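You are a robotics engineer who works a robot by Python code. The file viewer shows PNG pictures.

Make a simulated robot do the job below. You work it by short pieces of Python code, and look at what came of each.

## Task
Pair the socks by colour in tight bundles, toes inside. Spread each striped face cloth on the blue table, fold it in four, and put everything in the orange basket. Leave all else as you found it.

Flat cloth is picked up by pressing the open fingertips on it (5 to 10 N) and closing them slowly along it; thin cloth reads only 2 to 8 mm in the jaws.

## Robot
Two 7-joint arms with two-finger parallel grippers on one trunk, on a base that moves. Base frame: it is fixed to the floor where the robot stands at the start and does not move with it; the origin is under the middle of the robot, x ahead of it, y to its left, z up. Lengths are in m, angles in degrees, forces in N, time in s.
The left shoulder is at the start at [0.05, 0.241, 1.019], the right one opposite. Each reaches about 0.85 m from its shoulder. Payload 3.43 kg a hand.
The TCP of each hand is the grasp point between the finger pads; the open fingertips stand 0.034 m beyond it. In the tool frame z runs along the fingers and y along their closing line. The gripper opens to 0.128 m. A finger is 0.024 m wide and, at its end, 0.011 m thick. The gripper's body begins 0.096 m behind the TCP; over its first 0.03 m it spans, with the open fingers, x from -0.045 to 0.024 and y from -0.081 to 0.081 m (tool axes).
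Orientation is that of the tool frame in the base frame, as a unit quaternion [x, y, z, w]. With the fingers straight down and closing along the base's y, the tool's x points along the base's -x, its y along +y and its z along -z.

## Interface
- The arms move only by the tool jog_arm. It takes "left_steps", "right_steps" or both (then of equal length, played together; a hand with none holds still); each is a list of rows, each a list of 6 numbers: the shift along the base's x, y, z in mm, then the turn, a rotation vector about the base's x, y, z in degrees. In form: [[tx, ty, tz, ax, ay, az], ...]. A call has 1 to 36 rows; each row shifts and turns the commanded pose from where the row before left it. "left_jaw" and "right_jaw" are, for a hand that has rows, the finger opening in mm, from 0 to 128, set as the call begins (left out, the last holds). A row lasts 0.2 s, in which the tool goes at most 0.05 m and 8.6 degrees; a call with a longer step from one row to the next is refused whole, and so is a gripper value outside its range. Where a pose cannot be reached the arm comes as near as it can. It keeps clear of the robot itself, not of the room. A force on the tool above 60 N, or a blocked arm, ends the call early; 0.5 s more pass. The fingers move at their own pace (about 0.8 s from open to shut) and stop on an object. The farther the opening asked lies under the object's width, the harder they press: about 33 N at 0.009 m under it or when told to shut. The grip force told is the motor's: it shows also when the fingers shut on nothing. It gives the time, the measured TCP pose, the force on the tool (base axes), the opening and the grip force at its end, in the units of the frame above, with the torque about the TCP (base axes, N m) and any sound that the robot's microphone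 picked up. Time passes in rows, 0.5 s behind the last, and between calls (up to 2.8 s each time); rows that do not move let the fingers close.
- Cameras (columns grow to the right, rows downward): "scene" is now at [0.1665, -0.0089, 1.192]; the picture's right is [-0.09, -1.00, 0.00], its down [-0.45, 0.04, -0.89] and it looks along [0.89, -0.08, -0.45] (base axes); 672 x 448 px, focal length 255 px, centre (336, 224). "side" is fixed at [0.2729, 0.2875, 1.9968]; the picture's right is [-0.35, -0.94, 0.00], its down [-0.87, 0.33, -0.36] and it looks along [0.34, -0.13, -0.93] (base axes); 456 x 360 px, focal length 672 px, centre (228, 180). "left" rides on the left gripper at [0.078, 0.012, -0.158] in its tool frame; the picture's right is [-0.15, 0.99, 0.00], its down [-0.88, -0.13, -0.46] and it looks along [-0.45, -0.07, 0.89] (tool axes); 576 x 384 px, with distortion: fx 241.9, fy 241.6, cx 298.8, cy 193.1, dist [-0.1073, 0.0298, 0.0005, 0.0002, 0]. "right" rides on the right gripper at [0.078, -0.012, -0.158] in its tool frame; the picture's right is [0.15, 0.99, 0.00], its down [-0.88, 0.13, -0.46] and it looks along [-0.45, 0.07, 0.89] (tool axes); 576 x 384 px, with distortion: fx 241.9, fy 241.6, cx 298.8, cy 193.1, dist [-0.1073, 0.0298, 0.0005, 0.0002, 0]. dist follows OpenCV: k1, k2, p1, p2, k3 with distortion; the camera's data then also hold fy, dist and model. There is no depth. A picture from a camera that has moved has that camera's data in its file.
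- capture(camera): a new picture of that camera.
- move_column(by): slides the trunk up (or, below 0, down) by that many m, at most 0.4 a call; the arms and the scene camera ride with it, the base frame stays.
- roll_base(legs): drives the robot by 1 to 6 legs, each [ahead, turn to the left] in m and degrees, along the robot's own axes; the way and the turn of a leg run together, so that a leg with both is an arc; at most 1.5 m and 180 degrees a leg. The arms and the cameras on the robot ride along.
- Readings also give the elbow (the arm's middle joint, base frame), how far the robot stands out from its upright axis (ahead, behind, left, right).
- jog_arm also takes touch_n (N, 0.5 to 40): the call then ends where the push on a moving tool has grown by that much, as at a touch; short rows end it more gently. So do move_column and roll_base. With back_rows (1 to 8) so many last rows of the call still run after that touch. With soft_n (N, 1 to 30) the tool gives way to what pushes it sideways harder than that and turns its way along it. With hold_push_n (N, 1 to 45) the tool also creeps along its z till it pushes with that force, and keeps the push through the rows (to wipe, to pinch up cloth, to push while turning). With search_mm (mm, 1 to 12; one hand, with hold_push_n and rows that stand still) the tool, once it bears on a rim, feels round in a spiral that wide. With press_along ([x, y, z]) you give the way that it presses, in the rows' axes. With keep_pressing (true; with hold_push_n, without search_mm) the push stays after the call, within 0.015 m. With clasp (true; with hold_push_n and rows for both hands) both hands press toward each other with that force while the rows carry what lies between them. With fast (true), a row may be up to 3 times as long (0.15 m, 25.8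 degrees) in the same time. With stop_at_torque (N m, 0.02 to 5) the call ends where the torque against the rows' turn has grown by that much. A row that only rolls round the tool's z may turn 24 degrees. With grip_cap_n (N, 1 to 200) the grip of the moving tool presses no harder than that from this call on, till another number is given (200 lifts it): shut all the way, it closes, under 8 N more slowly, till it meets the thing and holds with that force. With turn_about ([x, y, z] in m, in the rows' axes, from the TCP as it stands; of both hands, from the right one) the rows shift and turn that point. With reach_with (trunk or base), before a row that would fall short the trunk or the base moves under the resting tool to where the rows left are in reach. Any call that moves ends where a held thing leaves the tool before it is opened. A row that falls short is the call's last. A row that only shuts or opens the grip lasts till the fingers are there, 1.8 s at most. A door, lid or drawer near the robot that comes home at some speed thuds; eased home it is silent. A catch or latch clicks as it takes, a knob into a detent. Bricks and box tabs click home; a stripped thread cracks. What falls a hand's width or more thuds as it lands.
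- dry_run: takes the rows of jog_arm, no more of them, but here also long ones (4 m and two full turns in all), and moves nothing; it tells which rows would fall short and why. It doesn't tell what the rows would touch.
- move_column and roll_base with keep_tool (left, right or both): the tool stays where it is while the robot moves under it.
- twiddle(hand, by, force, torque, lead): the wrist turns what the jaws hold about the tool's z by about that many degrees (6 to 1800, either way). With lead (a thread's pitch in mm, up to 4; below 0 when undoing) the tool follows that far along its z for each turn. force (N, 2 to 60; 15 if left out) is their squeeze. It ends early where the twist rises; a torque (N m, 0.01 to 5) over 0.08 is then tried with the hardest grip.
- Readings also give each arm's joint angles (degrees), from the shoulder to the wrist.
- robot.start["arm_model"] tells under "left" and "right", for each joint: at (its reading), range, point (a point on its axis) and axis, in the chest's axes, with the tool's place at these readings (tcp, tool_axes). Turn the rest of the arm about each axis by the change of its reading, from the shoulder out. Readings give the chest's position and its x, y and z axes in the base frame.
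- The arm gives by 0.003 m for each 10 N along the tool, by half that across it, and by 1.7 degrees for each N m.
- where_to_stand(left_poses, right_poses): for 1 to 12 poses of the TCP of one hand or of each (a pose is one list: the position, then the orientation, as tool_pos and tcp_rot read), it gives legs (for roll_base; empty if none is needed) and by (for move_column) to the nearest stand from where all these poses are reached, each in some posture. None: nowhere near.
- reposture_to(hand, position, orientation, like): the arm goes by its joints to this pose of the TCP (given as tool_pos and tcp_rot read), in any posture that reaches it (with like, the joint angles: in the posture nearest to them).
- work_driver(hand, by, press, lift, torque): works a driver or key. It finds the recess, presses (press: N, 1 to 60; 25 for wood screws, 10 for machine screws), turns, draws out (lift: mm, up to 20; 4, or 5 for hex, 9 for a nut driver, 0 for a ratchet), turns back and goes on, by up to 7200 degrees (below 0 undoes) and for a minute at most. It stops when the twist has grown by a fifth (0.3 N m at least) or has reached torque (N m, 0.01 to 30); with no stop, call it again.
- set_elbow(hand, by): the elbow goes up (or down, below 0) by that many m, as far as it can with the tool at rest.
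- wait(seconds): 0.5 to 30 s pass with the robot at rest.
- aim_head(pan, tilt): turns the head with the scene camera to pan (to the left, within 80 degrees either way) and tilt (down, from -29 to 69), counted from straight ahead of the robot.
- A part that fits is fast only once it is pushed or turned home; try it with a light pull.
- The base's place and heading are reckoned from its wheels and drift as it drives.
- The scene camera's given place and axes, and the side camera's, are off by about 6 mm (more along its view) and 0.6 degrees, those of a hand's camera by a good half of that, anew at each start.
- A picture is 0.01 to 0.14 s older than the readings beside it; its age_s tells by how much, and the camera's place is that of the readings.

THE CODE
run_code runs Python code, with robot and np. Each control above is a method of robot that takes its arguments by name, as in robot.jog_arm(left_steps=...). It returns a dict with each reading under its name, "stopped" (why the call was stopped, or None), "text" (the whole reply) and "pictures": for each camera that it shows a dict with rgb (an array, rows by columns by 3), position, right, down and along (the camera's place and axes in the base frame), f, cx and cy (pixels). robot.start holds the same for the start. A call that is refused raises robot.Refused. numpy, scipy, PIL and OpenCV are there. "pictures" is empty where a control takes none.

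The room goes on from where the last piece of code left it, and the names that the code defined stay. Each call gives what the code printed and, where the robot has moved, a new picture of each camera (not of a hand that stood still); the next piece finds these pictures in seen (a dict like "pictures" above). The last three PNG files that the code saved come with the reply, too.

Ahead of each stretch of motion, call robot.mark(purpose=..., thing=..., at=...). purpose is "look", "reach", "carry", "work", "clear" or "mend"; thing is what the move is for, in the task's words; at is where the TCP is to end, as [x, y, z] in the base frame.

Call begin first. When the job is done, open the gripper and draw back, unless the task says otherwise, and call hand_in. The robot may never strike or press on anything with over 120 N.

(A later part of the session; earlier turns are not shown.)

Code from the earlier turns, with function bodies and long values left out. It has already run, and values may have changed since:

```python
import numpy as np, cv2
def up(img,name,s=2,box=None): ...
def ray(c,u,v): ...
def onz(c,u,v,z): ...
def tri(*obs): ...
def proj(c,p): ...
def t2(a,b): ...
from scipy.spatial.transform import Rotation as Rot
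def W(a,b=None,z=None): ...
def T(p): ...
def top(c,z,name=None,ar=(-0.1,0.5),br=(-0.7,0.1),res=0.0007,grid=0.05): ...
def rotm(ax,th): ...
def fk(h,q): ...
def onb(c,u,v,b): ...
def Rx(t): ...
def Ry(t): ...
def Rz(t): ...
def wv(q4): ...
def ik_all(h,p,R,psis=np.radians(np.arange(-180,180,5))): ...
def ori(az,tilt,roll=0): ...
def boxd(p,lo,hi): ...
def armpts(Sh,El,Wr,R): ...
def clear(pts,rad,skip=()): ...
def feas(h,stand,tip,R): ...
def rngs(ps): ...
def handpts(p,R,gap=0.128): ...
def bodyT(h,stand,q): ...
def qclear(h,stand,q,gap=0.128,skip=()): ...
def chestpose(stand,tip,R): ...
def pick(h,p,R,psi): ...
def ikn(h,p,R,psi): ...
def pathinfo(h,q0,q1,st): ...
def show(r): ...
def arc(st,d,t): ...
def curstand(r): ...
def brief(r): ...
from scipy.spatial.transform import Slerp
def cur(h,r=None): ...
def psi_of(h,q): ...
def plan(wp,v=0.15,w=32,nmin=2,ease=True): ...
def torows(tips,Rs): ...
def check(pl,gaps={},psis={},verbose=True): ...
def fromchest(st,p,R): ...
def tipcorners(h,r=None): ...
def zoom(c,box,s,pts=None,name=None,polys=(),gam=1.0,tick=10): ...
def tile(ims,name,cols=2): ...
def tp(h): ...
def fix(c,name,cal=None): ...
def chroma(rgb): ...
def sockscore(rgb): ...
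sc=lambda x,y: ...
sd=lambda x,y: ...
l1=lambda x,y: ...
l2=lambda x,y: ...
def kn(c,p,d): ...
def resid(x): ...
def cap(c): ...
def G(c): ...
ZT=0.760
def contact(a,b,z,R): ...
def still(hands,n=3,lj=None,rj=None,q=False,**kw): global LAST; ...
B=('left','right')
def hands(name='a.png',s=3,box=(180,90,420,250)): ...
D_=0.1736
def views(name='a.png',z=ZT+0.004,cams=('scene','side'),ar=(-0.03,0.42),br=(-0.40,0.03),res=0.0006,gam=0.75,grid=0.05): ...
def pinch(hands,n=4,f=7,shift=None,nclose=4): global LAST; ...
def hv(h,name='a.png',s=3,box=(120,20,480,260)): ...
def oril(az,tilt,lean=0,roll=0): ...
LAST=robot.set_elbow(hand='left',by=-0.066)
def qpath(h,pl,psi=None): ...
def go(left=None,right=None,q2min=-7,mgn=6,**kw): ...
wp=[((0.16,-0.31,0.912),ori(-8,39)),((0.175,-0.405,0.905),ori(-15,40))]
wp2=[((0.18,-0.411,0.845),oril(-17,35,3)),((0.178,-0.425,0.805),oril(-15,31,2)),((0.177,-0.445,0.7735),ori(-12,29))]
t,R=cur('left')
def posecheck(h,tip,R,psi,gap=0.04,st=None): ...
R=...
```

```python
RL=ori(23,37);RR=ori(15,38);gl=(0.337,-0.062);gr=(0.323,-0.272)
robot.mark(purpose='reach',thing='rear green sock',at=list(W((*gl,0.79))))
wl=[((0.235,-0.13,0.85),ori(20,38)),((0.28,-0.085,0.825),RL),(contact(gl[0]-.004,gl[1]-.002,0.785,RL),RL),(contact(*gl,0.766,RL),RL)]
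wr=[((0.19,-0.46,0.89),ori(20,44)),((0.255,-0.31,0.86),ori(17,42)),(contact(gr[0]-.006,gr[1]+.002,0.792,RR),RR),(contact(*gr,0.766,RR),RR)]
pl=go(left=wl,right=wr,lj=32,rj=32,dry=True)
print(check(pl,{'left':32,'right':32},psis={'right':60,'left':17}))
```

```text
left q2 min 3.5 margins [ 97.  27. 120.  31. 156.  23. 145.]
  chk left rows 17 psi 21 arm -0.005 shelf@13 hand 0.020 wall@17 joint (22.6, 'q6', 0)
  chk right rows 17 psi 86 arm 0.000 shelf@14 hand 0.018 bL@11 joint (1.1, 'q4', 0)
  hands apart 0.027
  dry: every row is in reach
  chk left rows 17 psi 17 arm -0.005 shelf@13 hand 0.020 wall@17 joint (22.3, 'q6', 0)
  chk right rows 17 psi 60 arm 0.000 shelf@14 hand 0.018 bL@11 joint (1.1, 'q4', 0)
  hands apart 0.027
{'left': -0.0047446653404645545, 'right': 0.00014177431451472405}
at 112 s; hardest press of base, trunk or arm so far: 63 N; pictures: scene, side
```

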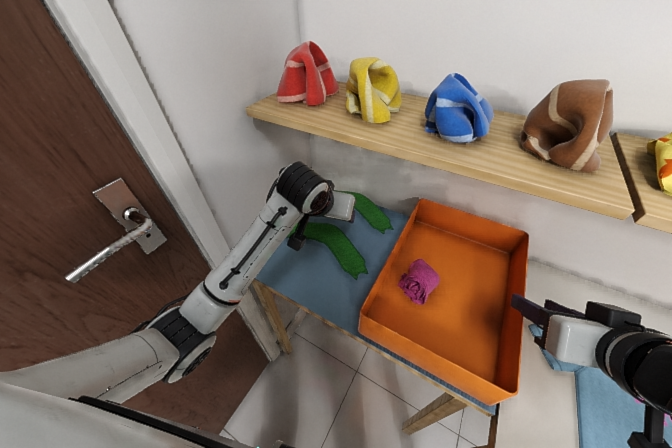

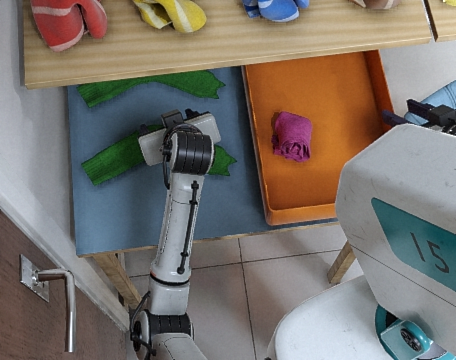

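```python
RL=ori(23,38)
wl=[((0.215,-0.14,0.835),ori(20,39)),((0.245,-0.095,0.805),ori(23,41)),((0.305,-0.072,0.785),ori(23,41)),(contact(*gl,0.767,RL),RL)]
wr=[((0.18,-0.45,0.885),ori(20,45)),((0.225,-0.295,0.85),ori(17,44)),((0.29,-0.268,0.79),ori(14,39)),(contact(*gr,0.767,RR),RR)]
pl=go(left=wl,right=wr,lj=32,rj=32,dry=True)
w=check(pl,{'left':32,'right':32},psis={'right':86,'left':21},verbose=False);print(w)
if min(w.values())>0.012:
    go(left=wl,right=wr,lj=32,rj=32,hold=1);hands('a.png',2,(120,40,480,260))
```

```text
left q2 min 3.9 margins [ 96.  27. 120.  34. 157.  23. 145.]
  chk left rows 18 psi 21 arm 0.022 handle@16 hand 0.021 wall@18 joint (22.6, 'q6', 0)
  chk right rows 18 psi 86 arm 0.024 shelf@18 hand 0.016 bL@11 joint (1.1, 'q4', 0)
  hands apart 0.011
  dry: every row is in reach
{'left': 0.020657641203990232, 'right': 0.01562928632059391}
  chk left rows 18 psi 21 arm 0.022 handle@16 hand 0.021 wall@18 joint (22.6, 'q6', 0)
  chk right rows 18 psi 86 arm 0.024 shelf@18 hand 0.016 bL@11 joint (1.1, 'q4', 0)
  hands apart 0.011
t 116.3 stopped None stand [-0.345 -0.49  15.12   1.168]
  left tip [ 0.3448 -0.0592  0.7732] az/tilt [23. 38.] F [-0.4  1.2  1.4] gap 0.0323 grip 0.0 q [55.9, 3.7, -21.2, 35.5, 6.6, -53.2, 21.5] elb [-0.105 -0.162  1.01 ]
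  right tip [ 0.3312 -0.2699  0.7739] az/tilt [15.  38.2] F [-1.1  1.1 -1.1] gap 0.0323 grip 0.0 q [61.3, -12.8, -63.5, 34.5, 17.9, -57.6, 53.6] elb [ 0.    -0.557  1.032]
   left joints allow a turn about the tool's z of [210.0, -170.0]
   right joints allow a turn about the tool's z of [70.0, -240.0]
   hardest press of base, trunk or arm so far 63 N
   stops so far 2
  psi [20, 51]
at 116 s; hardest press of base, trunk or arm so far: 63 N; pictures: scene, right, left, side, a.png
```

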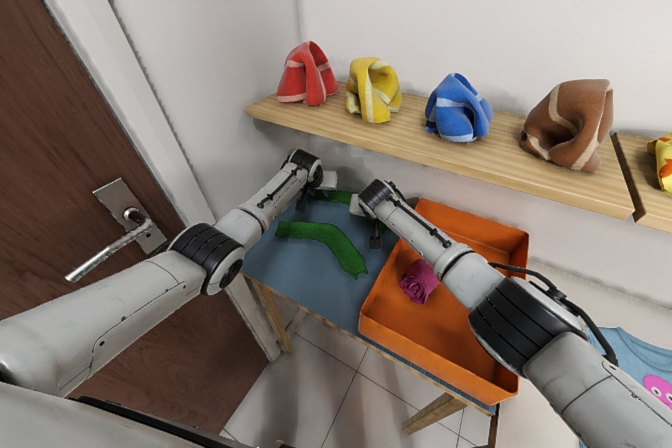

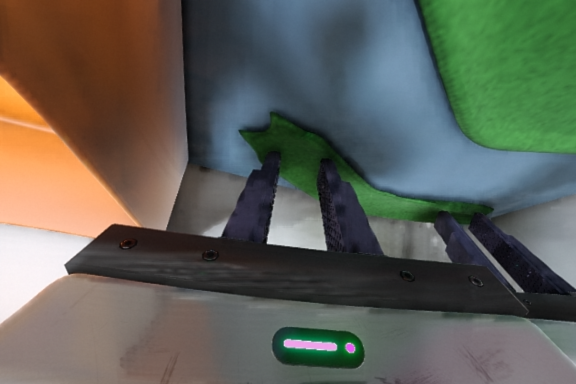

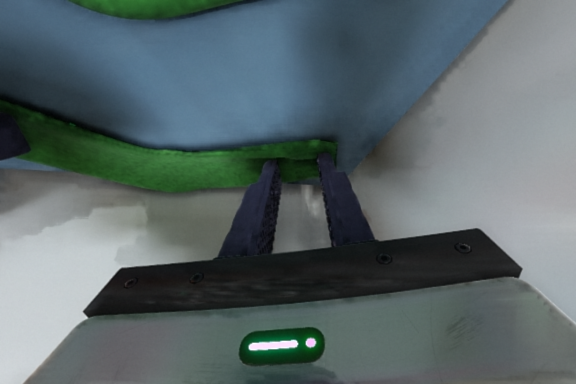

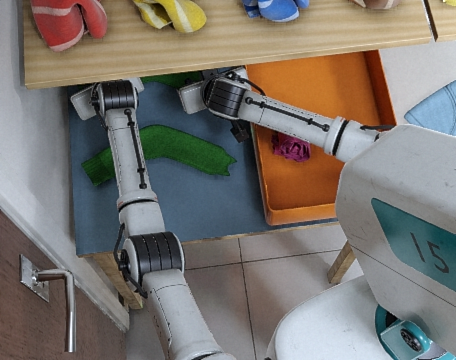

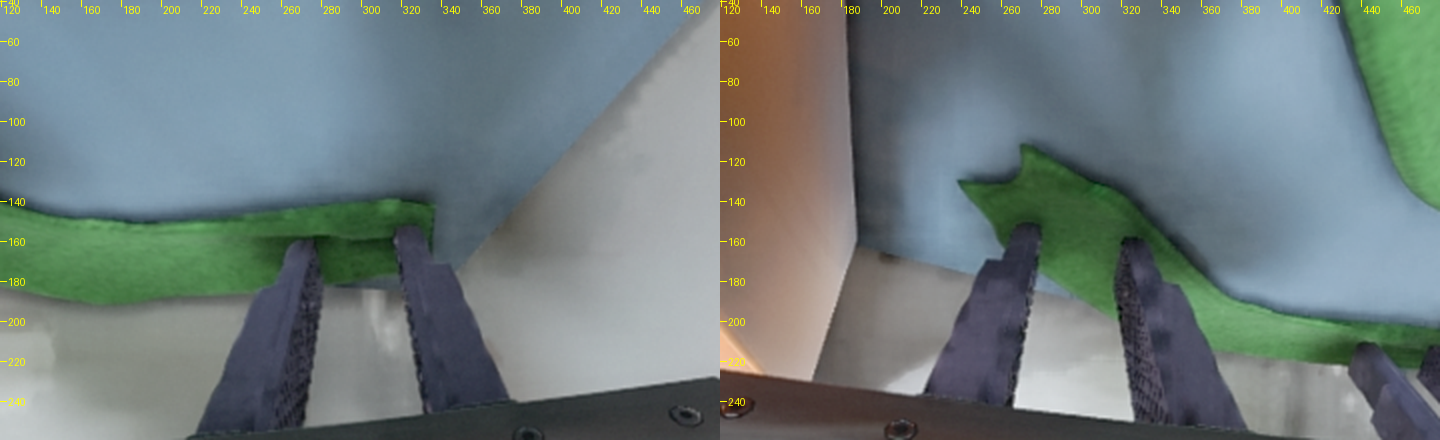

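```python
robot.mark(purpose='work',thing='rear green sock',at=LAST['left_tool_pos'])
pinch(B,shift={'left':0.011*np.array([0.39,-0.92,0]),'right':0.011*np.array([-0.1,0.99,0])},nclose=5)
hands('a.png',2,(120,40,480,260))
tl,RL=cur('left');tr,RR=cur('right')
for ps in(8,14,20):print(ps,posecheck('left',tl+[-D_,0,0.03],RL,ps),posecheck('left',tl+[-D_/2,0,0.04],RL,ps))
```

```text
pressed [('left', array([ 0.3453, -0.0594,  0.769 ]), 5.6), ('right', array([ 0.3309, -0.2692,  0.7692]), 6.4)]
t 120.2 stopped None stand [-0.346 -0.491 15.115  1.168]
  left tip [ 0.3507 -0.0701  0.7691] az/tilt [23.  38.9] F [0.7 2.8 6.8] gap 0.0037 grip 23.3 q [56.6, 2.0, -21.8, 32.4, 4.9, -50.5, 23.2] elb [-0.1   -0.17   1.013]
  right tip [ 0.3299 -0.2579  0.7693] az/tilt [15.7 38.5] F [-0.3 -1.9  8. ] gap 0.0031 grip 32.8 q [62.5, -17.0, -63.0, 26.5, 17.9, -53.4, 52.5] elb [-0.008 -0.538  1.041]
   left joints allow a turn about the tool's z of [210.0, -160.0]
   right joints allow a turn about the tool's z of [10.0, -230.0]
   hardest press of base, trunk or arm so far 63 N
   stops so far 2
8 (array([ 20.,   6.,  -5.,  99.,  -1., -80.,  13.]), (0.048, 'handle'), (0.033, 'wall')) (array([ 36.,   4.,  -8.,  77.,  -2., -74.,  15.]), (0.033, 'shelf'), (0.033, 'wall'))
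14 (array([ 21.,  11.,  -9.,  99.,   3., -80.,  17.]), (0.04, 'handle'), (0.033, 'wall')) (array([ 36.,   7., -13.,  77.,   2., -74.,  19.]), (0.033, 'shelf'), (0.033, 'wall'))
20 (array([ 21.,  15., -13.,  99.,   6., -80.,  22.]), (0.033, 'handle'), (0.033, 'wall')) (array([ 37.,  11., -18.,  77.,   5., -74.,  23.]), (0.02, 'handle'), (0.033, 'wall'))
at 120 s; hardest press of base, trunk or arm so far: 63 N; pictures: scene, right, left, side, a.png
```

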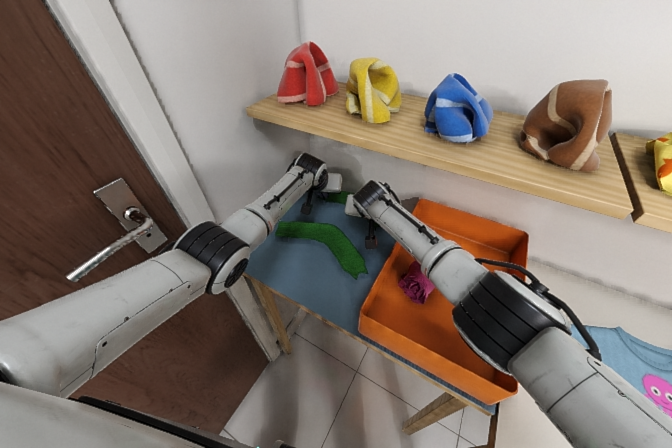

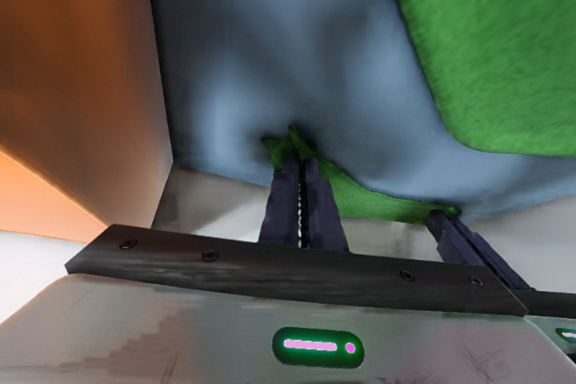

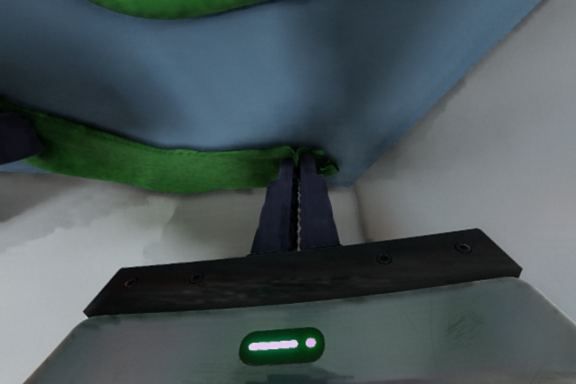

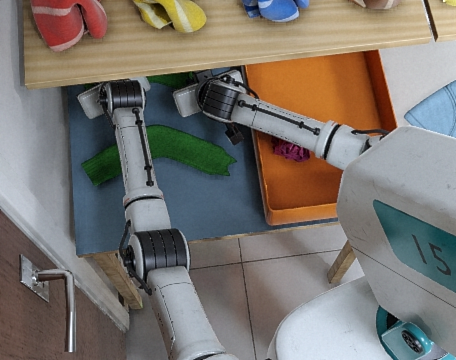

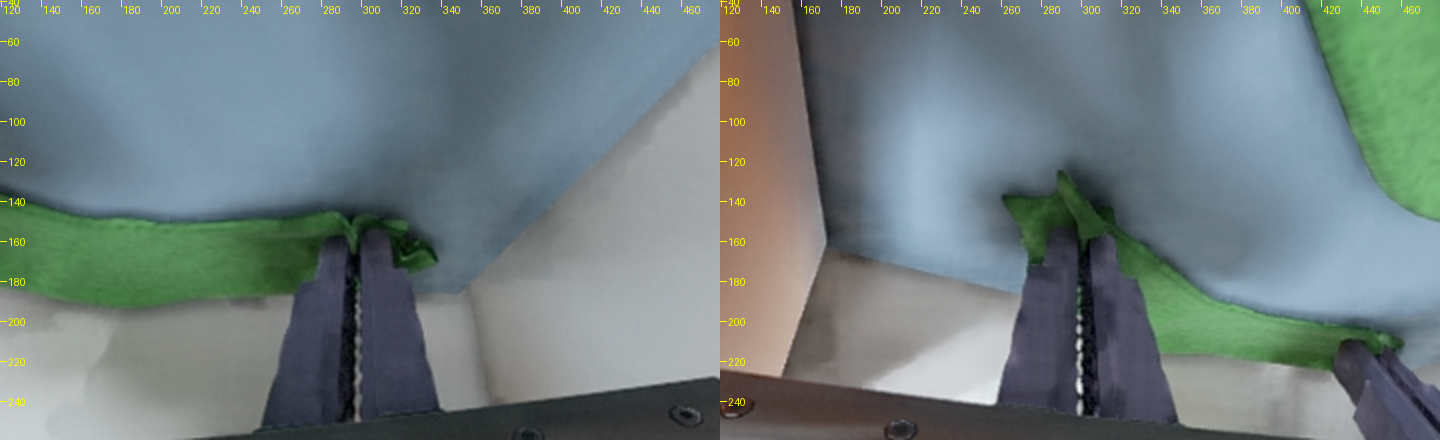

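```python
robot.mark(purpose='carry',thing='rear green sock',at=list(W(tl+[-D_,0,0.03])))
off=[(-0.025,0,0.018),(-0.08,0,0.045),(-0.15,0,0.052),(-0.168,0,0.025)]
go(left=[(tl+o,RL) for o in off],right=[(tr+o,RR) for o in off],v=0.12,hold=1)
hands('a.png',2,(60,20,540,260));views('b.png',cams=('side',),ar=(0.05,0.3))
```

```text
chk left rows 10 psi 20 arm 0.017 shelf@4 hand 0.033 wall@0 joint (25.1, 'q2', 0)
  chk right rows 10 psi 50 arm 0.028 shelf@3 hand 0.017 bL@0 joint (6.0, 'q2', 0)
  hands apart 0.010
t 122.6 stopped None stand [-0.345 -0.49  15.12   1.168]
  left tip [ 0.1812 -0.0692  0.7884] az/tilt [23.2 38.3] F [-0.1  1.3  1.5] gap 0.0037 grip 23.3 q [22.5, 17.9, -16.4, 96.6, 7.5, -78.1, 25.5] elb [-0.256 -0.123  0.902]
  right tip [ 0.1617 -0.2589  0.7883] az/tilt [15.5 37.9] F [0.3 0.6 0.7] gap 0.0031 grip 33.0 q [47.5, -5.9, -70.8, 78.2, 7.3, -86.7, 70.3] elb [-0.024 -0.601  0.966]
   left joints allow a turn about the tool's z of [280.0, -110.0]
   right joints allow a turn about the tool's z of [90.0, -280.0]
   hardest press of base, trunk or arm so far 63 N
   stops so far 2
  psi [24, 46]
at 123 s; hardest press of base, trunk or arm so far: 63 N; pictures: scene, right, left, side, a.png, b.png
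```

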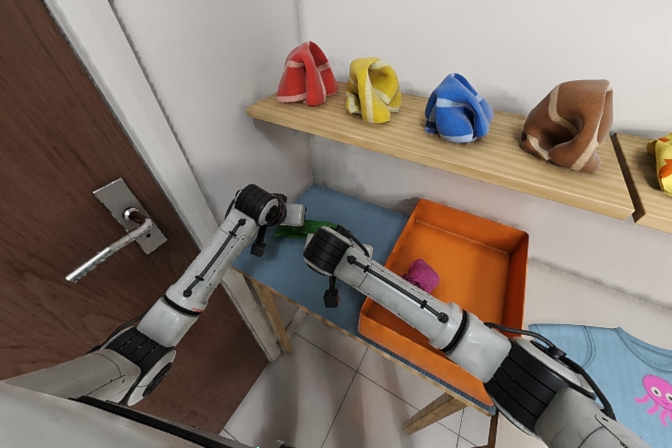

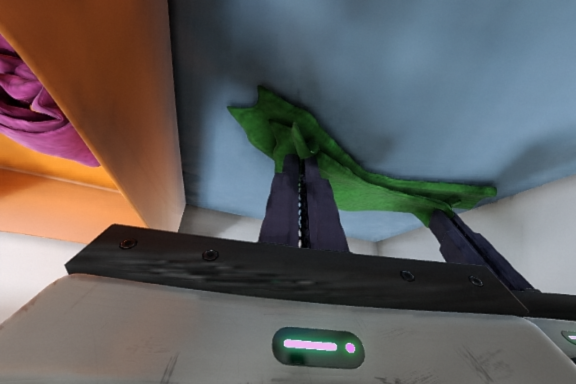

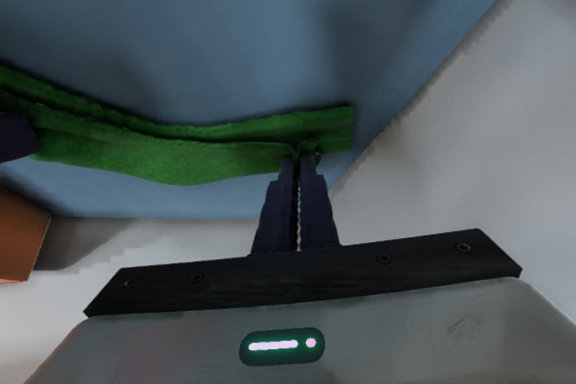

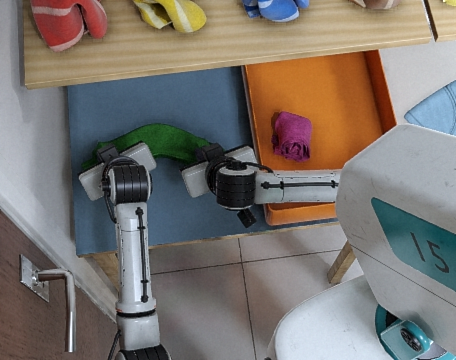

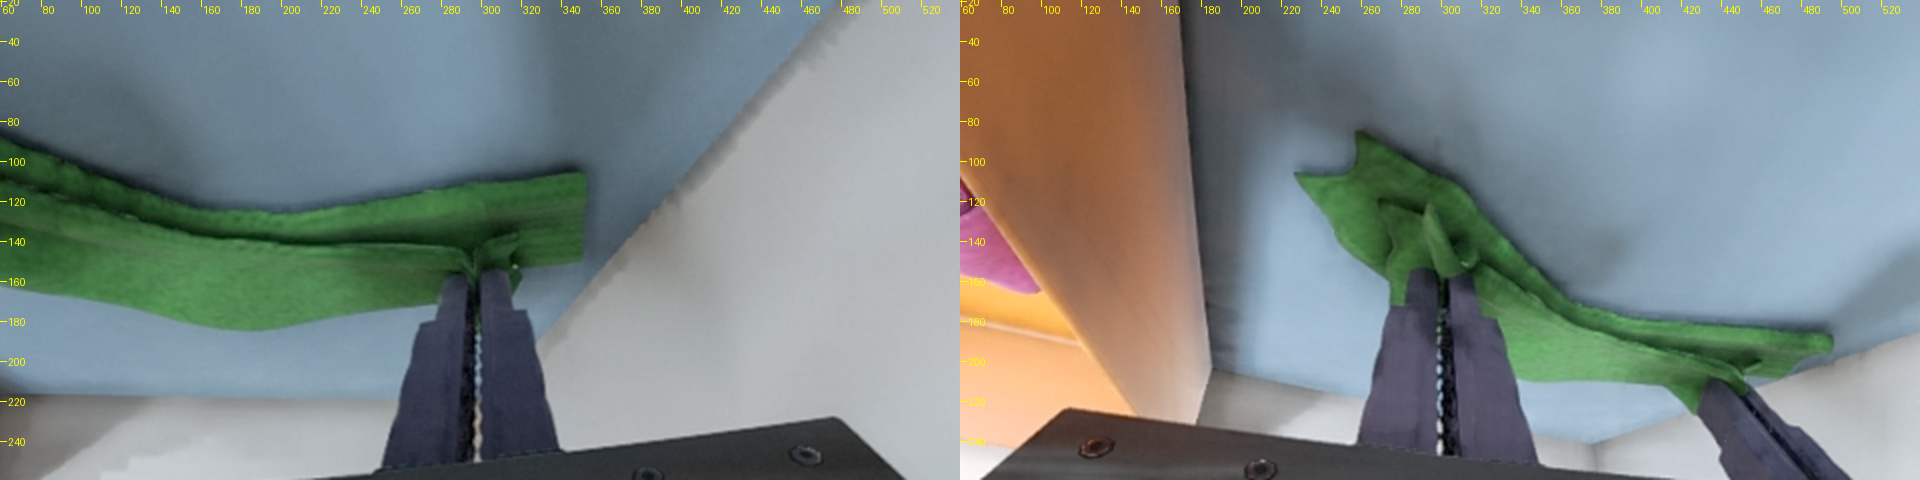

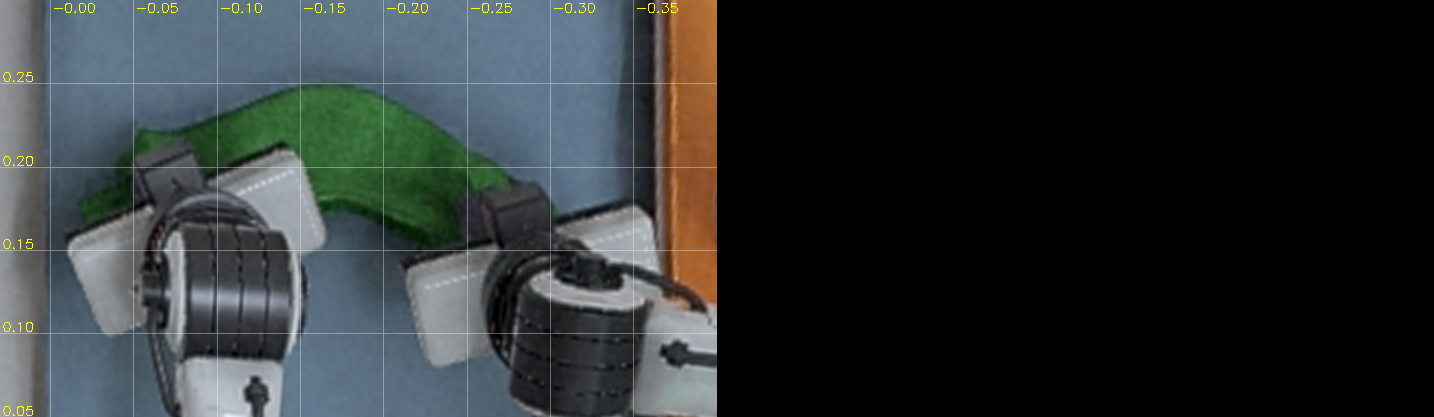

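```python
el=tl+[-D_-0.003,0,0.0025];er=tr+[-D_-0.001,0,0.0025]
go(left=[(el,RL)],right=[(er,RR)],v=0.04,hold=1,quiet=True)
robot.mark(purpose='clear',thing='rear green sock',at=LAST['left_tool_pos'])
tl2,_=cur('left');tr2,_=cur('right')
go(left=[(tl2+0.011*np.array([-0.39,0.92,0]),RL)],right=[(tr2+0.011*np.array([0.1,-0.99,0]),RR)],lj=32,rj=32,v=0.022,ease=False,hold=2)
hands('a.png',2,(60,20,540,260))
tl2,_=cur('left');tr2,_=cur('right')
robot.mark(purpose='reach',thing='toes of the green socks',at=list(W((0.2,-0.2,0.87))))
go(left=[(tl2+[0.0,-0.002,0.03],RL),(tl2+[0.02,-0.02,0.06],ori(20,38)),((0.22,-0.17,0.84),ori(6,38))],
   right=[(tr2+[0.0,0,0.03],RR),((0.17,-0.30,0.885),ori(20,42)),((0.17,-0.50,0.90),ori(26,44))])
views('b.png',cams=('left','scene','side'),ar=(0.05,0.3))
```

```text
chk left rows 3 psi 25 arm 0.026 handle@3 hand 0.023 wall@3 joint (39.9, 'q6', 0)
  chk right rows 3 psi 46 arm 0.040 bF@3 hand 0.017 bL@3 joint (17.4, 'q2', 0)
  hands apart 0.009
t 125.4 stopped None stand [-0.345 -0.49  15.12   1.168]
  left tip [ 0.1699 -0.061   0.7715] az/tilt [22.9 38.8] F [1.7 1.1 1.5] gap 0.0316 grip 0.1 q [19.2, 19.2, -15.5, 97.1, 7.8, -74.7, 25.3] elb [-0.274 -0.121  0.896]
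  right tip [ 0.1564 -0.2686  0.7725] az/tilt [15.2 38.6] F [-0.3  3.2 -0.7] gap 0.032 grip 0.1 q [46.0, -3.9, -72.9, 79.8, 6.1, -85.8, 72.2] elb [-0.026 -0.612  0.959]
   left joints allow a turn about the tool's z of [280.0, -100.0]
   right joints allow a turn about the tool's z of [100.0, -280.0]
   hardest press of base, trunk or arm so far 63 N
   stops so far 2
  psi [25, 47]
  chk left rows 12 psi 25 arm 0.007 handle@5 hand 0.023 wall@0 joint (30.8, 'q6', 5)
  chk right rows 12 psi 47 arm 0.040 bF@0 hand 0.018 bL@0 joint (10.5, 'q4', 12)
  hands apart 0.024
t 128.3 stopped None stand [-0.345 -0.49  15.12   1.168]
  left tip [ 0.2203 -0.1691  0.8393] az/tilt [ 6.5 37.9] F [-1.   3.3  0.8] gap 0.0316 grip 0.0 q [31.3, 13.3, -23.0, 96.9, 14.6, -83.7, 16.1] elb [-0.208 -0.137  0.918]
  right tip [ 0.1695 -0.5006  0.8995] az/tilt [26.1 43.8] F [-0.2  1.6 -1.9] gap 0.032 grip 0.1 q [41.2, 44.9, -54.1, 133.6, 25.8, -86.4, 56.8] elb [-0.024 -0.868  1.002]
   left joints allow a turn about the tool's z of [270.0, -110.0]
   right joints allow a turn about the tool's z of [170.0, -290.0]
   hardest press of base, trunk or arm so far 63 N
   stops so far 2
  psi [23, 61]
at 128 s; hardest press of base, trunk or arm so far: 63 N; pictures: scene, right, left, side, a.png, b.png
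```

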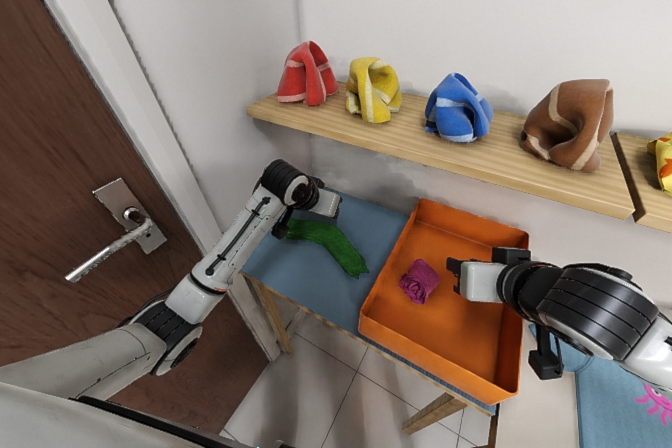

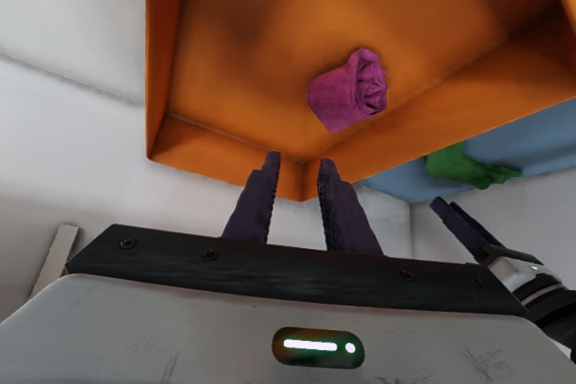

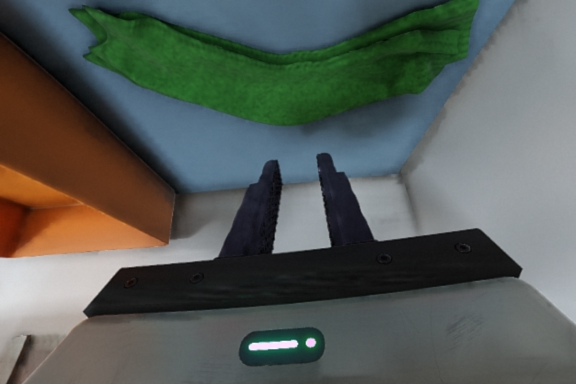

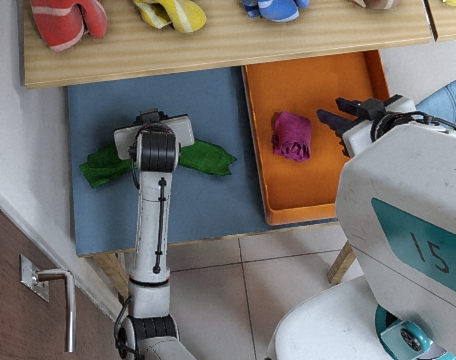

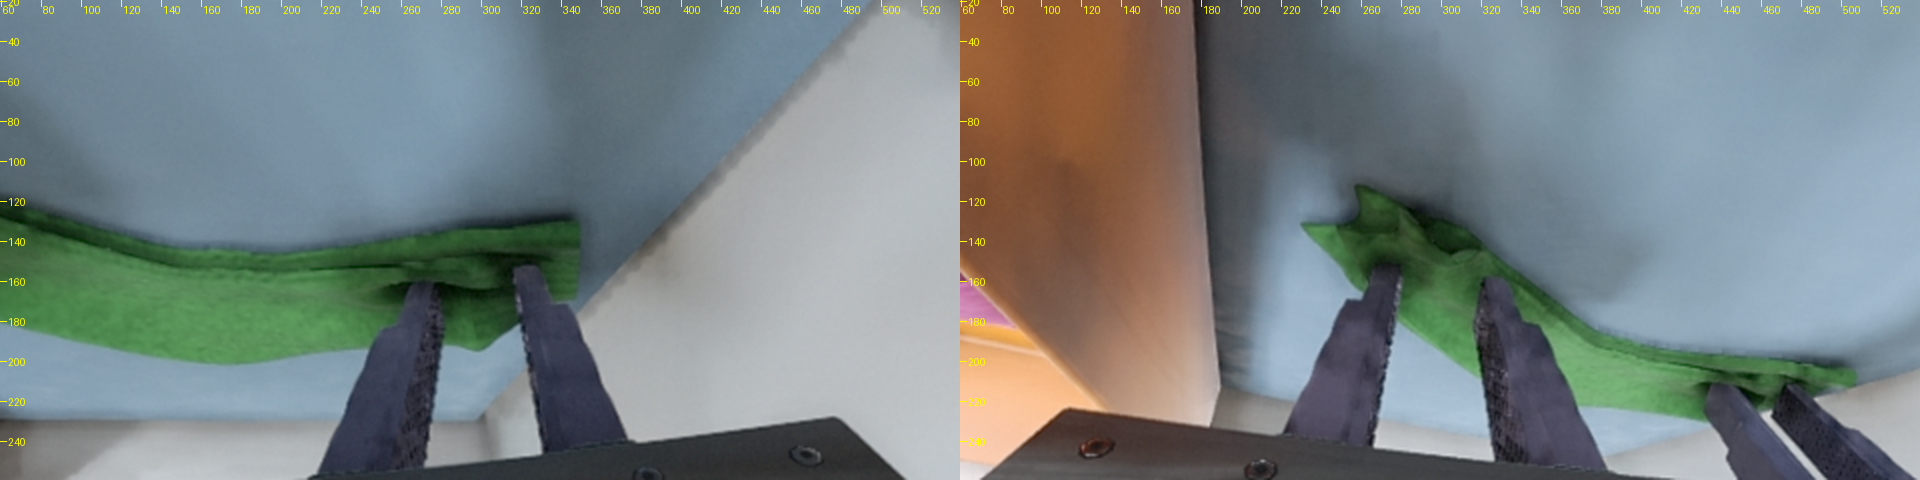

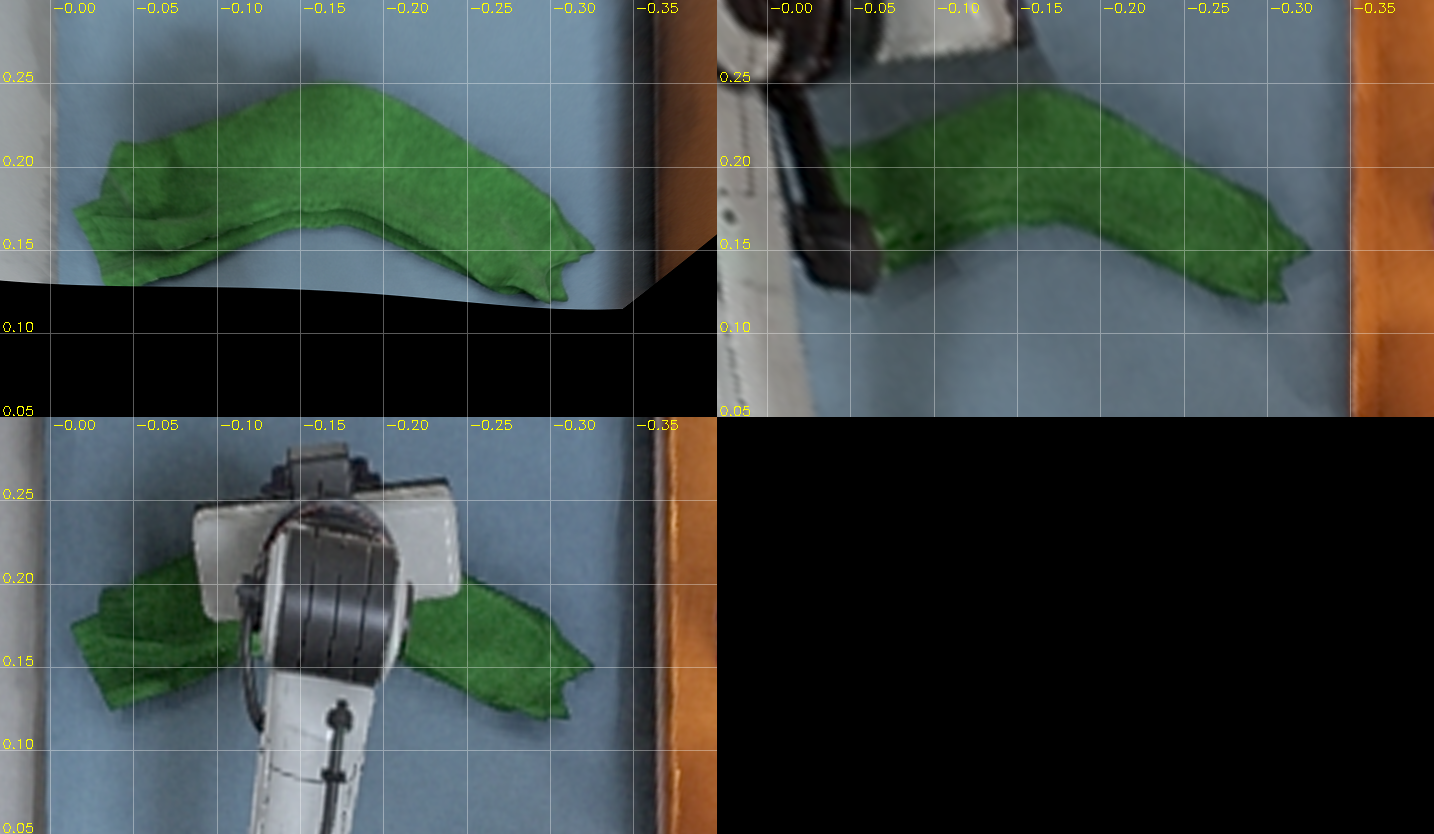

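```python
def elbow_to(h,psi):
    global LAST
    st=curstand(LAST);t,R=cur(h);z=[bodyT(h,st,ikn(h,*chestpose(st,t,R),p))[2][3][2] for p in(psi_of(h,LAST[h+'_joint angles']),psi)]
    LAST=robot.set_elbow(hand=h,by=float(z[1]-z[0]));print('elbow by',round(z[1]-z[0],4),'psi',round(psi_of(h,LAST[h+'_joint angles'])),LAST['stopped'])
elbow_to('left',9)
R=oril(-26,26,3);dv=np.array([0.447,0.894,0])
g=np.array([0.141,-0.303,0])+0.011*dv
robot.mark(purpose='reach',thing='toes of the green socks',at=list(W((g[0],g[1],0.80))))
go(left=[(contact(g[0]+0.02,g[1]+0.03,0.805,R),ori(-18,30)),(contact(g[0],g[1],0.778,R),R),(contact(g[0],g[1],0.766,R),R)],lj=38)
robot.mark(purpose='work',thing='green socks',at=LAST['left_tool_pos'])
pinch(['left'],shift={'left':0.016*dv},nclose=5)
hv('left')
```

```text
elbow by -0.0146 psi 14 None
  chk left rows 7 psi 14 arm 0.058 handle@0 hand 0.030 bL@7 joint (21.5, 'q6', 6)
  hands apart 0.121
t 130.9 stopped None stand [-0.345 -0.49  15.12   1.168]
  left tip [ 0.1536 -0.2974  0.77  ] az/tilt [-19.9  26.1] F [-0.9  1.8  1.5] gap 0.0377 grip 0.0 q [25.2, 6.7, -28.3, 97.8, 20.4, -90.3, -9.0] elb [-0.224 -0.18   0.896]
  right tip [ 0.1697 -0.5002  0.8996] az/tilt [26.  43.8] F [-0.1  1.7 -2.2] gap 0.032 grip 0.1 q [41.2, 44.8, -54.2, 133.5, 25.6, -86.5, 56.8] elb [-0.024 -0.868  1.002]
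   left joints allow a turn about the tool's z of [240.0, -70.0]
   hardest press of base, trunk or arm so far 63 N
   stops so far 2
  psi [18, 61]
pressed [('left', array([ 0.1543, -0.2976,  0.7674]), 7.3)]
t 133.4 stopped None stand [-0.345 -0.49  15.12   1.168]
  left tip [ 0.1625 -0.2826  0.7682] az/tilt [-19.6  26.3] F [0.5 1.7 5.2] gap 0.0037 grip 32.5 q [26.2, 7.6, -27.1, 95.7, 21.7, -88.9, -10.7] elb [-0.221 -0.173  0.899]
  right tip [ 0.1694 -0.5002  0.8997] az/tilt [26.  43.8] F [-0.1  1.8 -2.4] gap 0.032 grip 0.0 q [41.2, 44.8, -54.2, 133.5, 25.6, -86.5, 56.8] elb [-0.024 -0.868  1.002]
   left joints allow a turn about the tool's z of [230.0, -80.0]
   hardest press of base, trunk or arm so far 63 N
   stops so far 2
at 133 s; hardest press of base, trunk or arm so far: 63 N; pictures: scene, left, side, a.png
```

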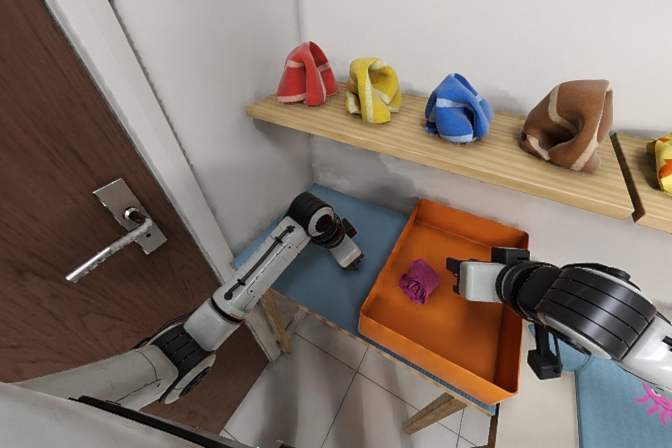

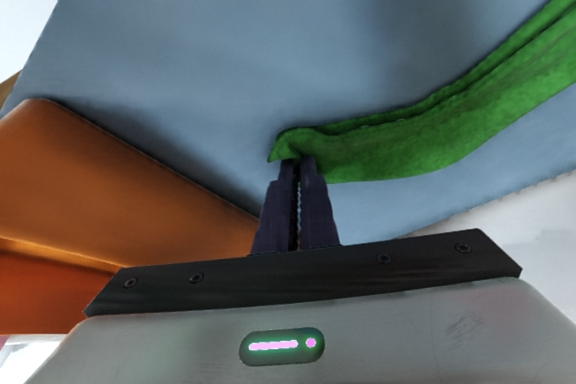

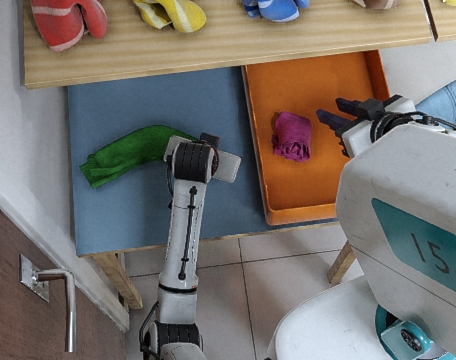

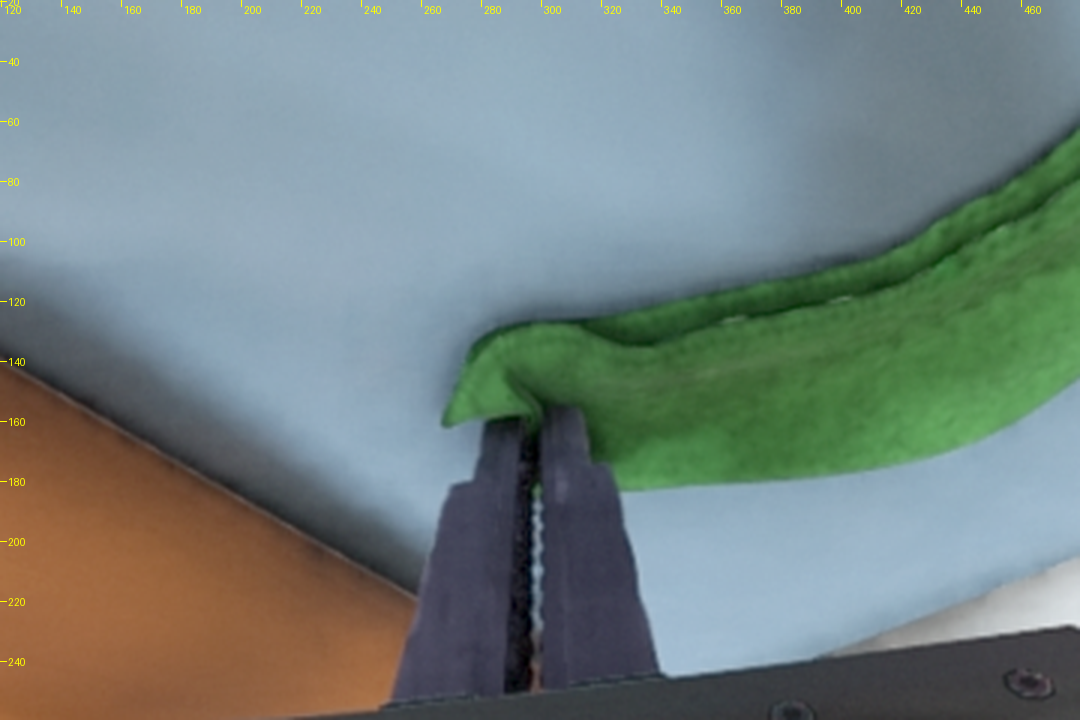

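```python
t,R=cur('left');R2=oril(-24,27,0)
e=t+0.088*dv+[0,0,0.012]
go(left=[(t+0.006*dv+[0,0,0.024],R),(t+0.035*dv+[0,0,0.044],R),(t+0.07*dv+[0,0,0.034],R2),(e,R2)],v=0.08,hold=1)
hv('left','b.png',s=2)
robot.mark(purpose='clear',thing='green socks',at=list(W(e+[0.02,0,0.06])))
still(['left'],2,lj=22,q=True)
go(left=[(e+0.016*dv+[0,0,0.002],R2),(e+0.026*dv+[0,0,0.025],R2),(e+[0.028,-0.015,0.06],ori(-22,31))],v=0.08,hold=1)
hv('left',box=(100,0,560,240),s=2.5);views('c.png',ar=(0.05,0.3),cams=('scene','left'),z=ZT+0.01)
```

```text
chk left rows 9 psi 19 arm 0.031 handle@8 hand 0.047 bL@0 joint (20.3, 'q6', 4)
  hands apart 0.132
t 135.6 stopped None stand [-0.345 -0.49  15.12   1.168]
  left tip [ 0.201  -0.2044  0.7771] az/tilt [-24.3  26.9] F [-0.7  1.8  2.2] gap 0.0037 grip 32.3 q [33.5, 11.3, -19.2, 83.3, 30.4, -86.4, -18.9] elb [-0.196 -0.144  0.924]
  right tip [ 0.1696 -0.5003  0.8996] az/tilt [26.  43.8] F [ 0.   1.7 -2.4] gap 0.032 grip 0.0 q [41.2, 44.8, -54.2, 133.5, 25.6, -86.5, 56.8] elb [-0.024 -0.868  1.002]
   left joints allow a turn about the tool's z of [170.0, -140.0]
   hardest press of base, trunk or arm so far 63 N
   stops so far 2
  psi [21, 61]
  chk left rows 8 psi 21 arm 0.009 handle@4 hand 0.048 shelf@8 joint (25.7, 'q6', 5)
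  hands apart 0.203
t 138.6 stopped None stand [-0.345 -0.49  15.12   1.168]
  left tip [ 0.2302 -0.2191  0.8408] az/tilt [-21.9  30.8] F [-1.7  4.   1.7] gap 0.0218 grip 0.0 q [39.3, 9.0, -19.1, 84.8, 29.9, -89.4, -14.7] elb [-0.169 -0.149  0.943]
  right tip [ 0.1697 -0.5002  0.8996] az/tilt [26.  43.8] F [ 0.   1.7 -2.4] gap 0.032 grip 0.0 q [41.2, 44.8, -54.2, 133.5, 25.6, -86.5, 56.8] elb [-0.024 -0.868  1.002]
   left joints allow a turn about the tool's z of [180.0, -120.0]
   hardest press of base, trunk or arm so far 63 N
   stops so far 2
  psi [19, 61]
at 139 s; hardest press of base, trunk or arm so far: 63 N; pictures: scene, left, side, b.png, a.png, c.png
```

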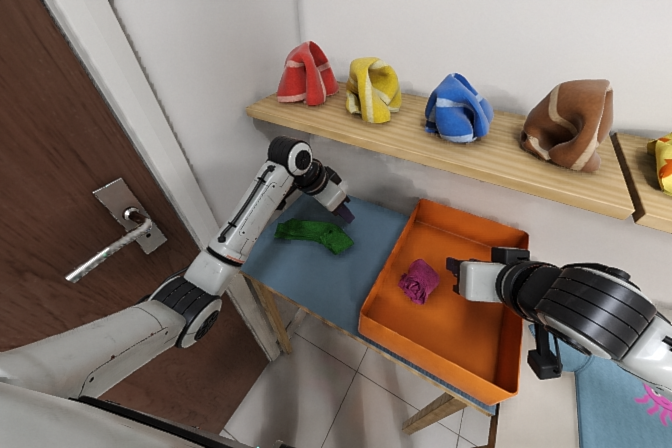

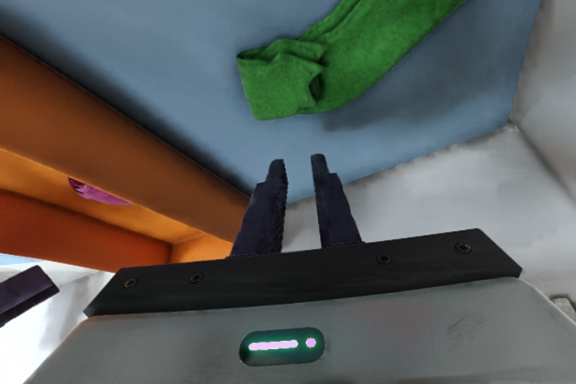

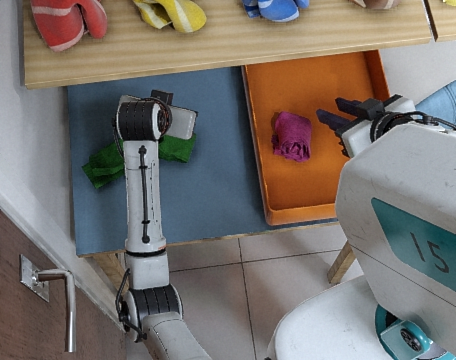

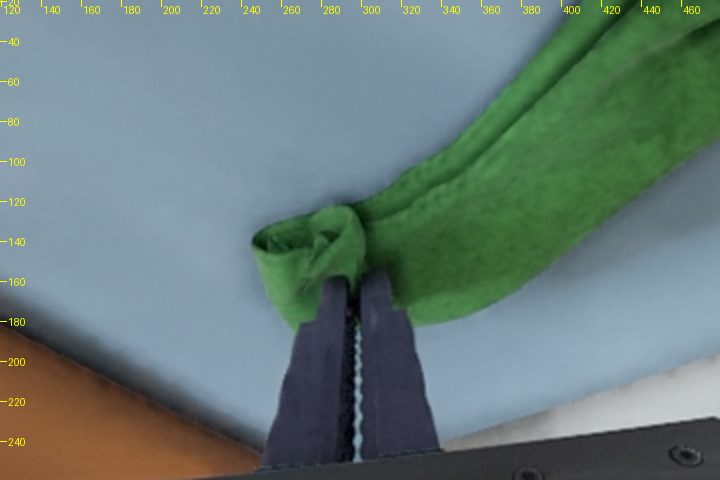

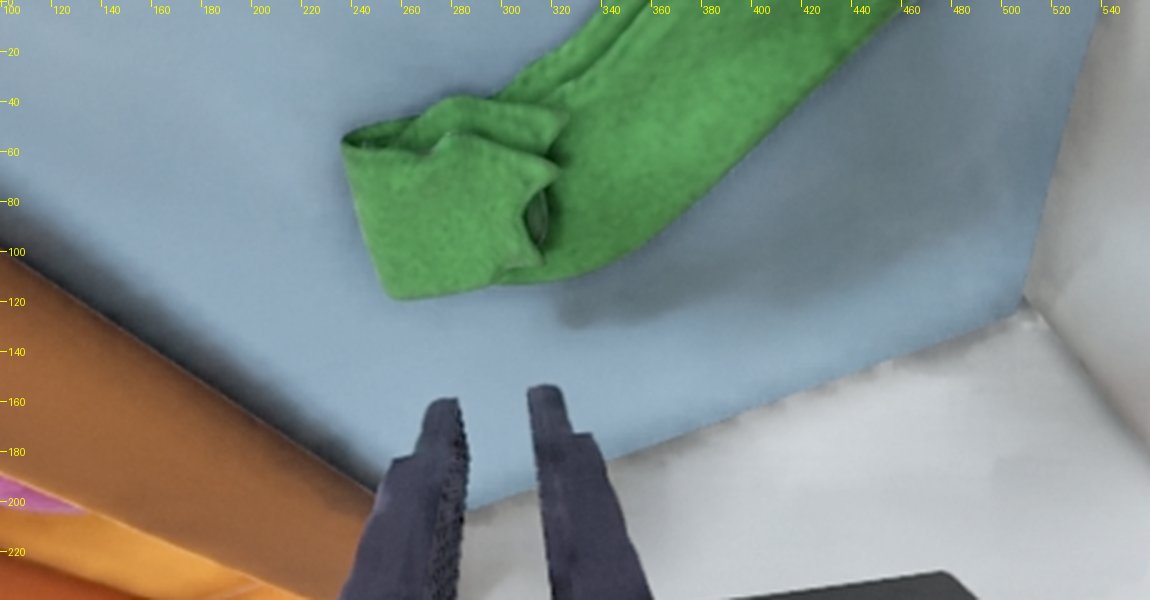

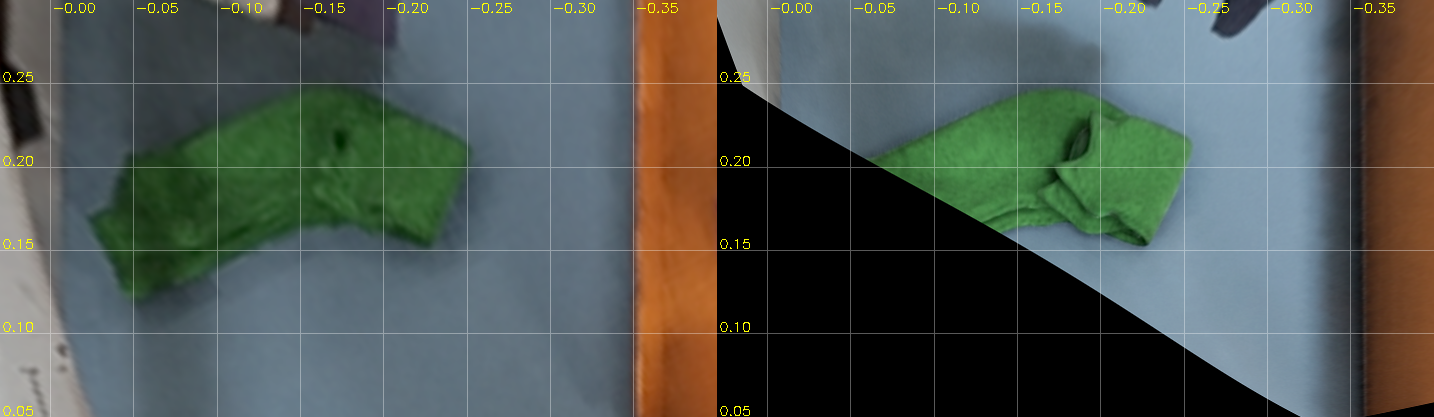

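```python
elbow_to('left',5)
R=oril(-20,27,4);dv=np.array([0.375,0.927,0]);g=np.array([0.180,-0.240,0])+0.006*dv
robot.mark(purpose='reach',thing='folded end of the green socks',at=list(W((g[0],g[1],0.80))))
go(left=[(contact(g[0]+.004,g[1],0.795,R),R),(contact(g[0],g[1],0.768,R),R)],lj=34,v=0.1)
robot.mark(purpose='work',thing='green socks',at=LAST['left_tool_pos'])
pinch(['left'],shift={'left':0.012*dv},nclose=5)
hv('left','b.png',s=2)
t,R=cur('left');R2=oril(16,30,0);Rm=Slerp([0,1],Rot.from_matrix([R,R2]))
go(left=[(t+[0.002,0.007,0.028],R),(t+[0.006,0.03,0.052],Rm(.3).as_matrix()),(t+[0.006,0.065,0.056],Rm(.7).as_matrix())],v=0.07,hold=1)
hv('left')
```

```text
elbow by -0.0097 psi 12 None
  chk left rows 6 psi 12 arm 0.017 shelf@0 hand 0.048 shelf@0 joint (22.1, 'q6', 2)
  hands apart 0.161
t 141.0 stopped None stand [-0.345 -0.49  15.12   1.169]
  left tip [ 0.1912 -0.238   0.7733] az/tilt [-12.4  27.5] F [2.7 2.7 2. ] gap 0.0337 grip 0.0 q [27.4, 3.9, -18.7, 90.6, 16.1, -87.8, -14.5] elb [-0.21  -0.189  0.902]
  right tip [ 0.1697 -0.5002  0.8995] az/tilt [26.  43.8] F [-0.1  1.8 -2.4] gap 0.032 grip 0.1 q [41.1, 44.8, -54.2, 133.5, 25.5, -86.5, 56.8] elb [-0.024 -0.868  1.002]
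   left joints allow a turn about the tool's z of [200.0, -80.0]
   hardest press of base, trunk or arm so far 63 N
   stops so far 2
  psi [13, 61]
pressed [('left', array([ 0.1916, -0.2379,  0.7712]), 6.3)]
t 143.3 stopped None stand [-0.345 -0.49  15.12   1.169]
  left tip [ 0.196  -0.227   0.7716] az/tilt [-12.3  27.9] F [0.8 2.4 6.9] gap 0.0034 grip 22.3 q [28.0, 4.7, -17.9, 89.1, 17.2, -86.6, -15.7] elb [-0.208 -0.184  0.904]
  right tip [ 0.1694 -0.5003  0.8997] az/tilt [26.  43.8] F [-0.1  1.7 -2.4] gap 0.032 grip 0.0 q [41.1, 44.8, -54.2, 133.5, 25.5, -86.5, 56.8] elb [-0.024 -0.868  1.002]
   left joints allow a turn about the tool's z of [190.0, -90.0]
   hardest press of base, trunk or arm so far 63 N
   stops so far 2
  chk left rows 8 psi 13 arm 0.048 shelf@5 hand 0.061 shelf@5 joint (21.5, 'q6', 6)
  hands apart 0.172
t 145.5 stopped None stand [-0.345 -0.49  15.12   1.169]
  left tip [ 0.2013 -0.1617  0.8246] az/tilt [ 7.7 29.3] F [-1.4  1.4  1.9] gap 0.0031 grip 33.3 q [31.1, 3.2, -12.1, 93.3, 7.1, -93.7, 3.6] elb [-0.192 -0.185  0.914]
  right tip [ 0.1697 -0.5002  0.8996] az/tilt [26.  43.8] F [-0.3  1.7 -2.3] gap 0.032 grip 0.1 q [41.1, 44.8, -54.2, 133.5, 25.6, -86.5, 56.8] elb [-0.024 -0.868  1.002]
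   left joints allow a turn about the tool's z of [220.0, -80.0]
   hardest press of base, trunk or arm so far 63 N
   stops so far 2
  psi [9, 61]
at 146 s; hardest press of base, trunk or arm so far: 63 N; pictures: scene, left, side, b.png, a.png
```

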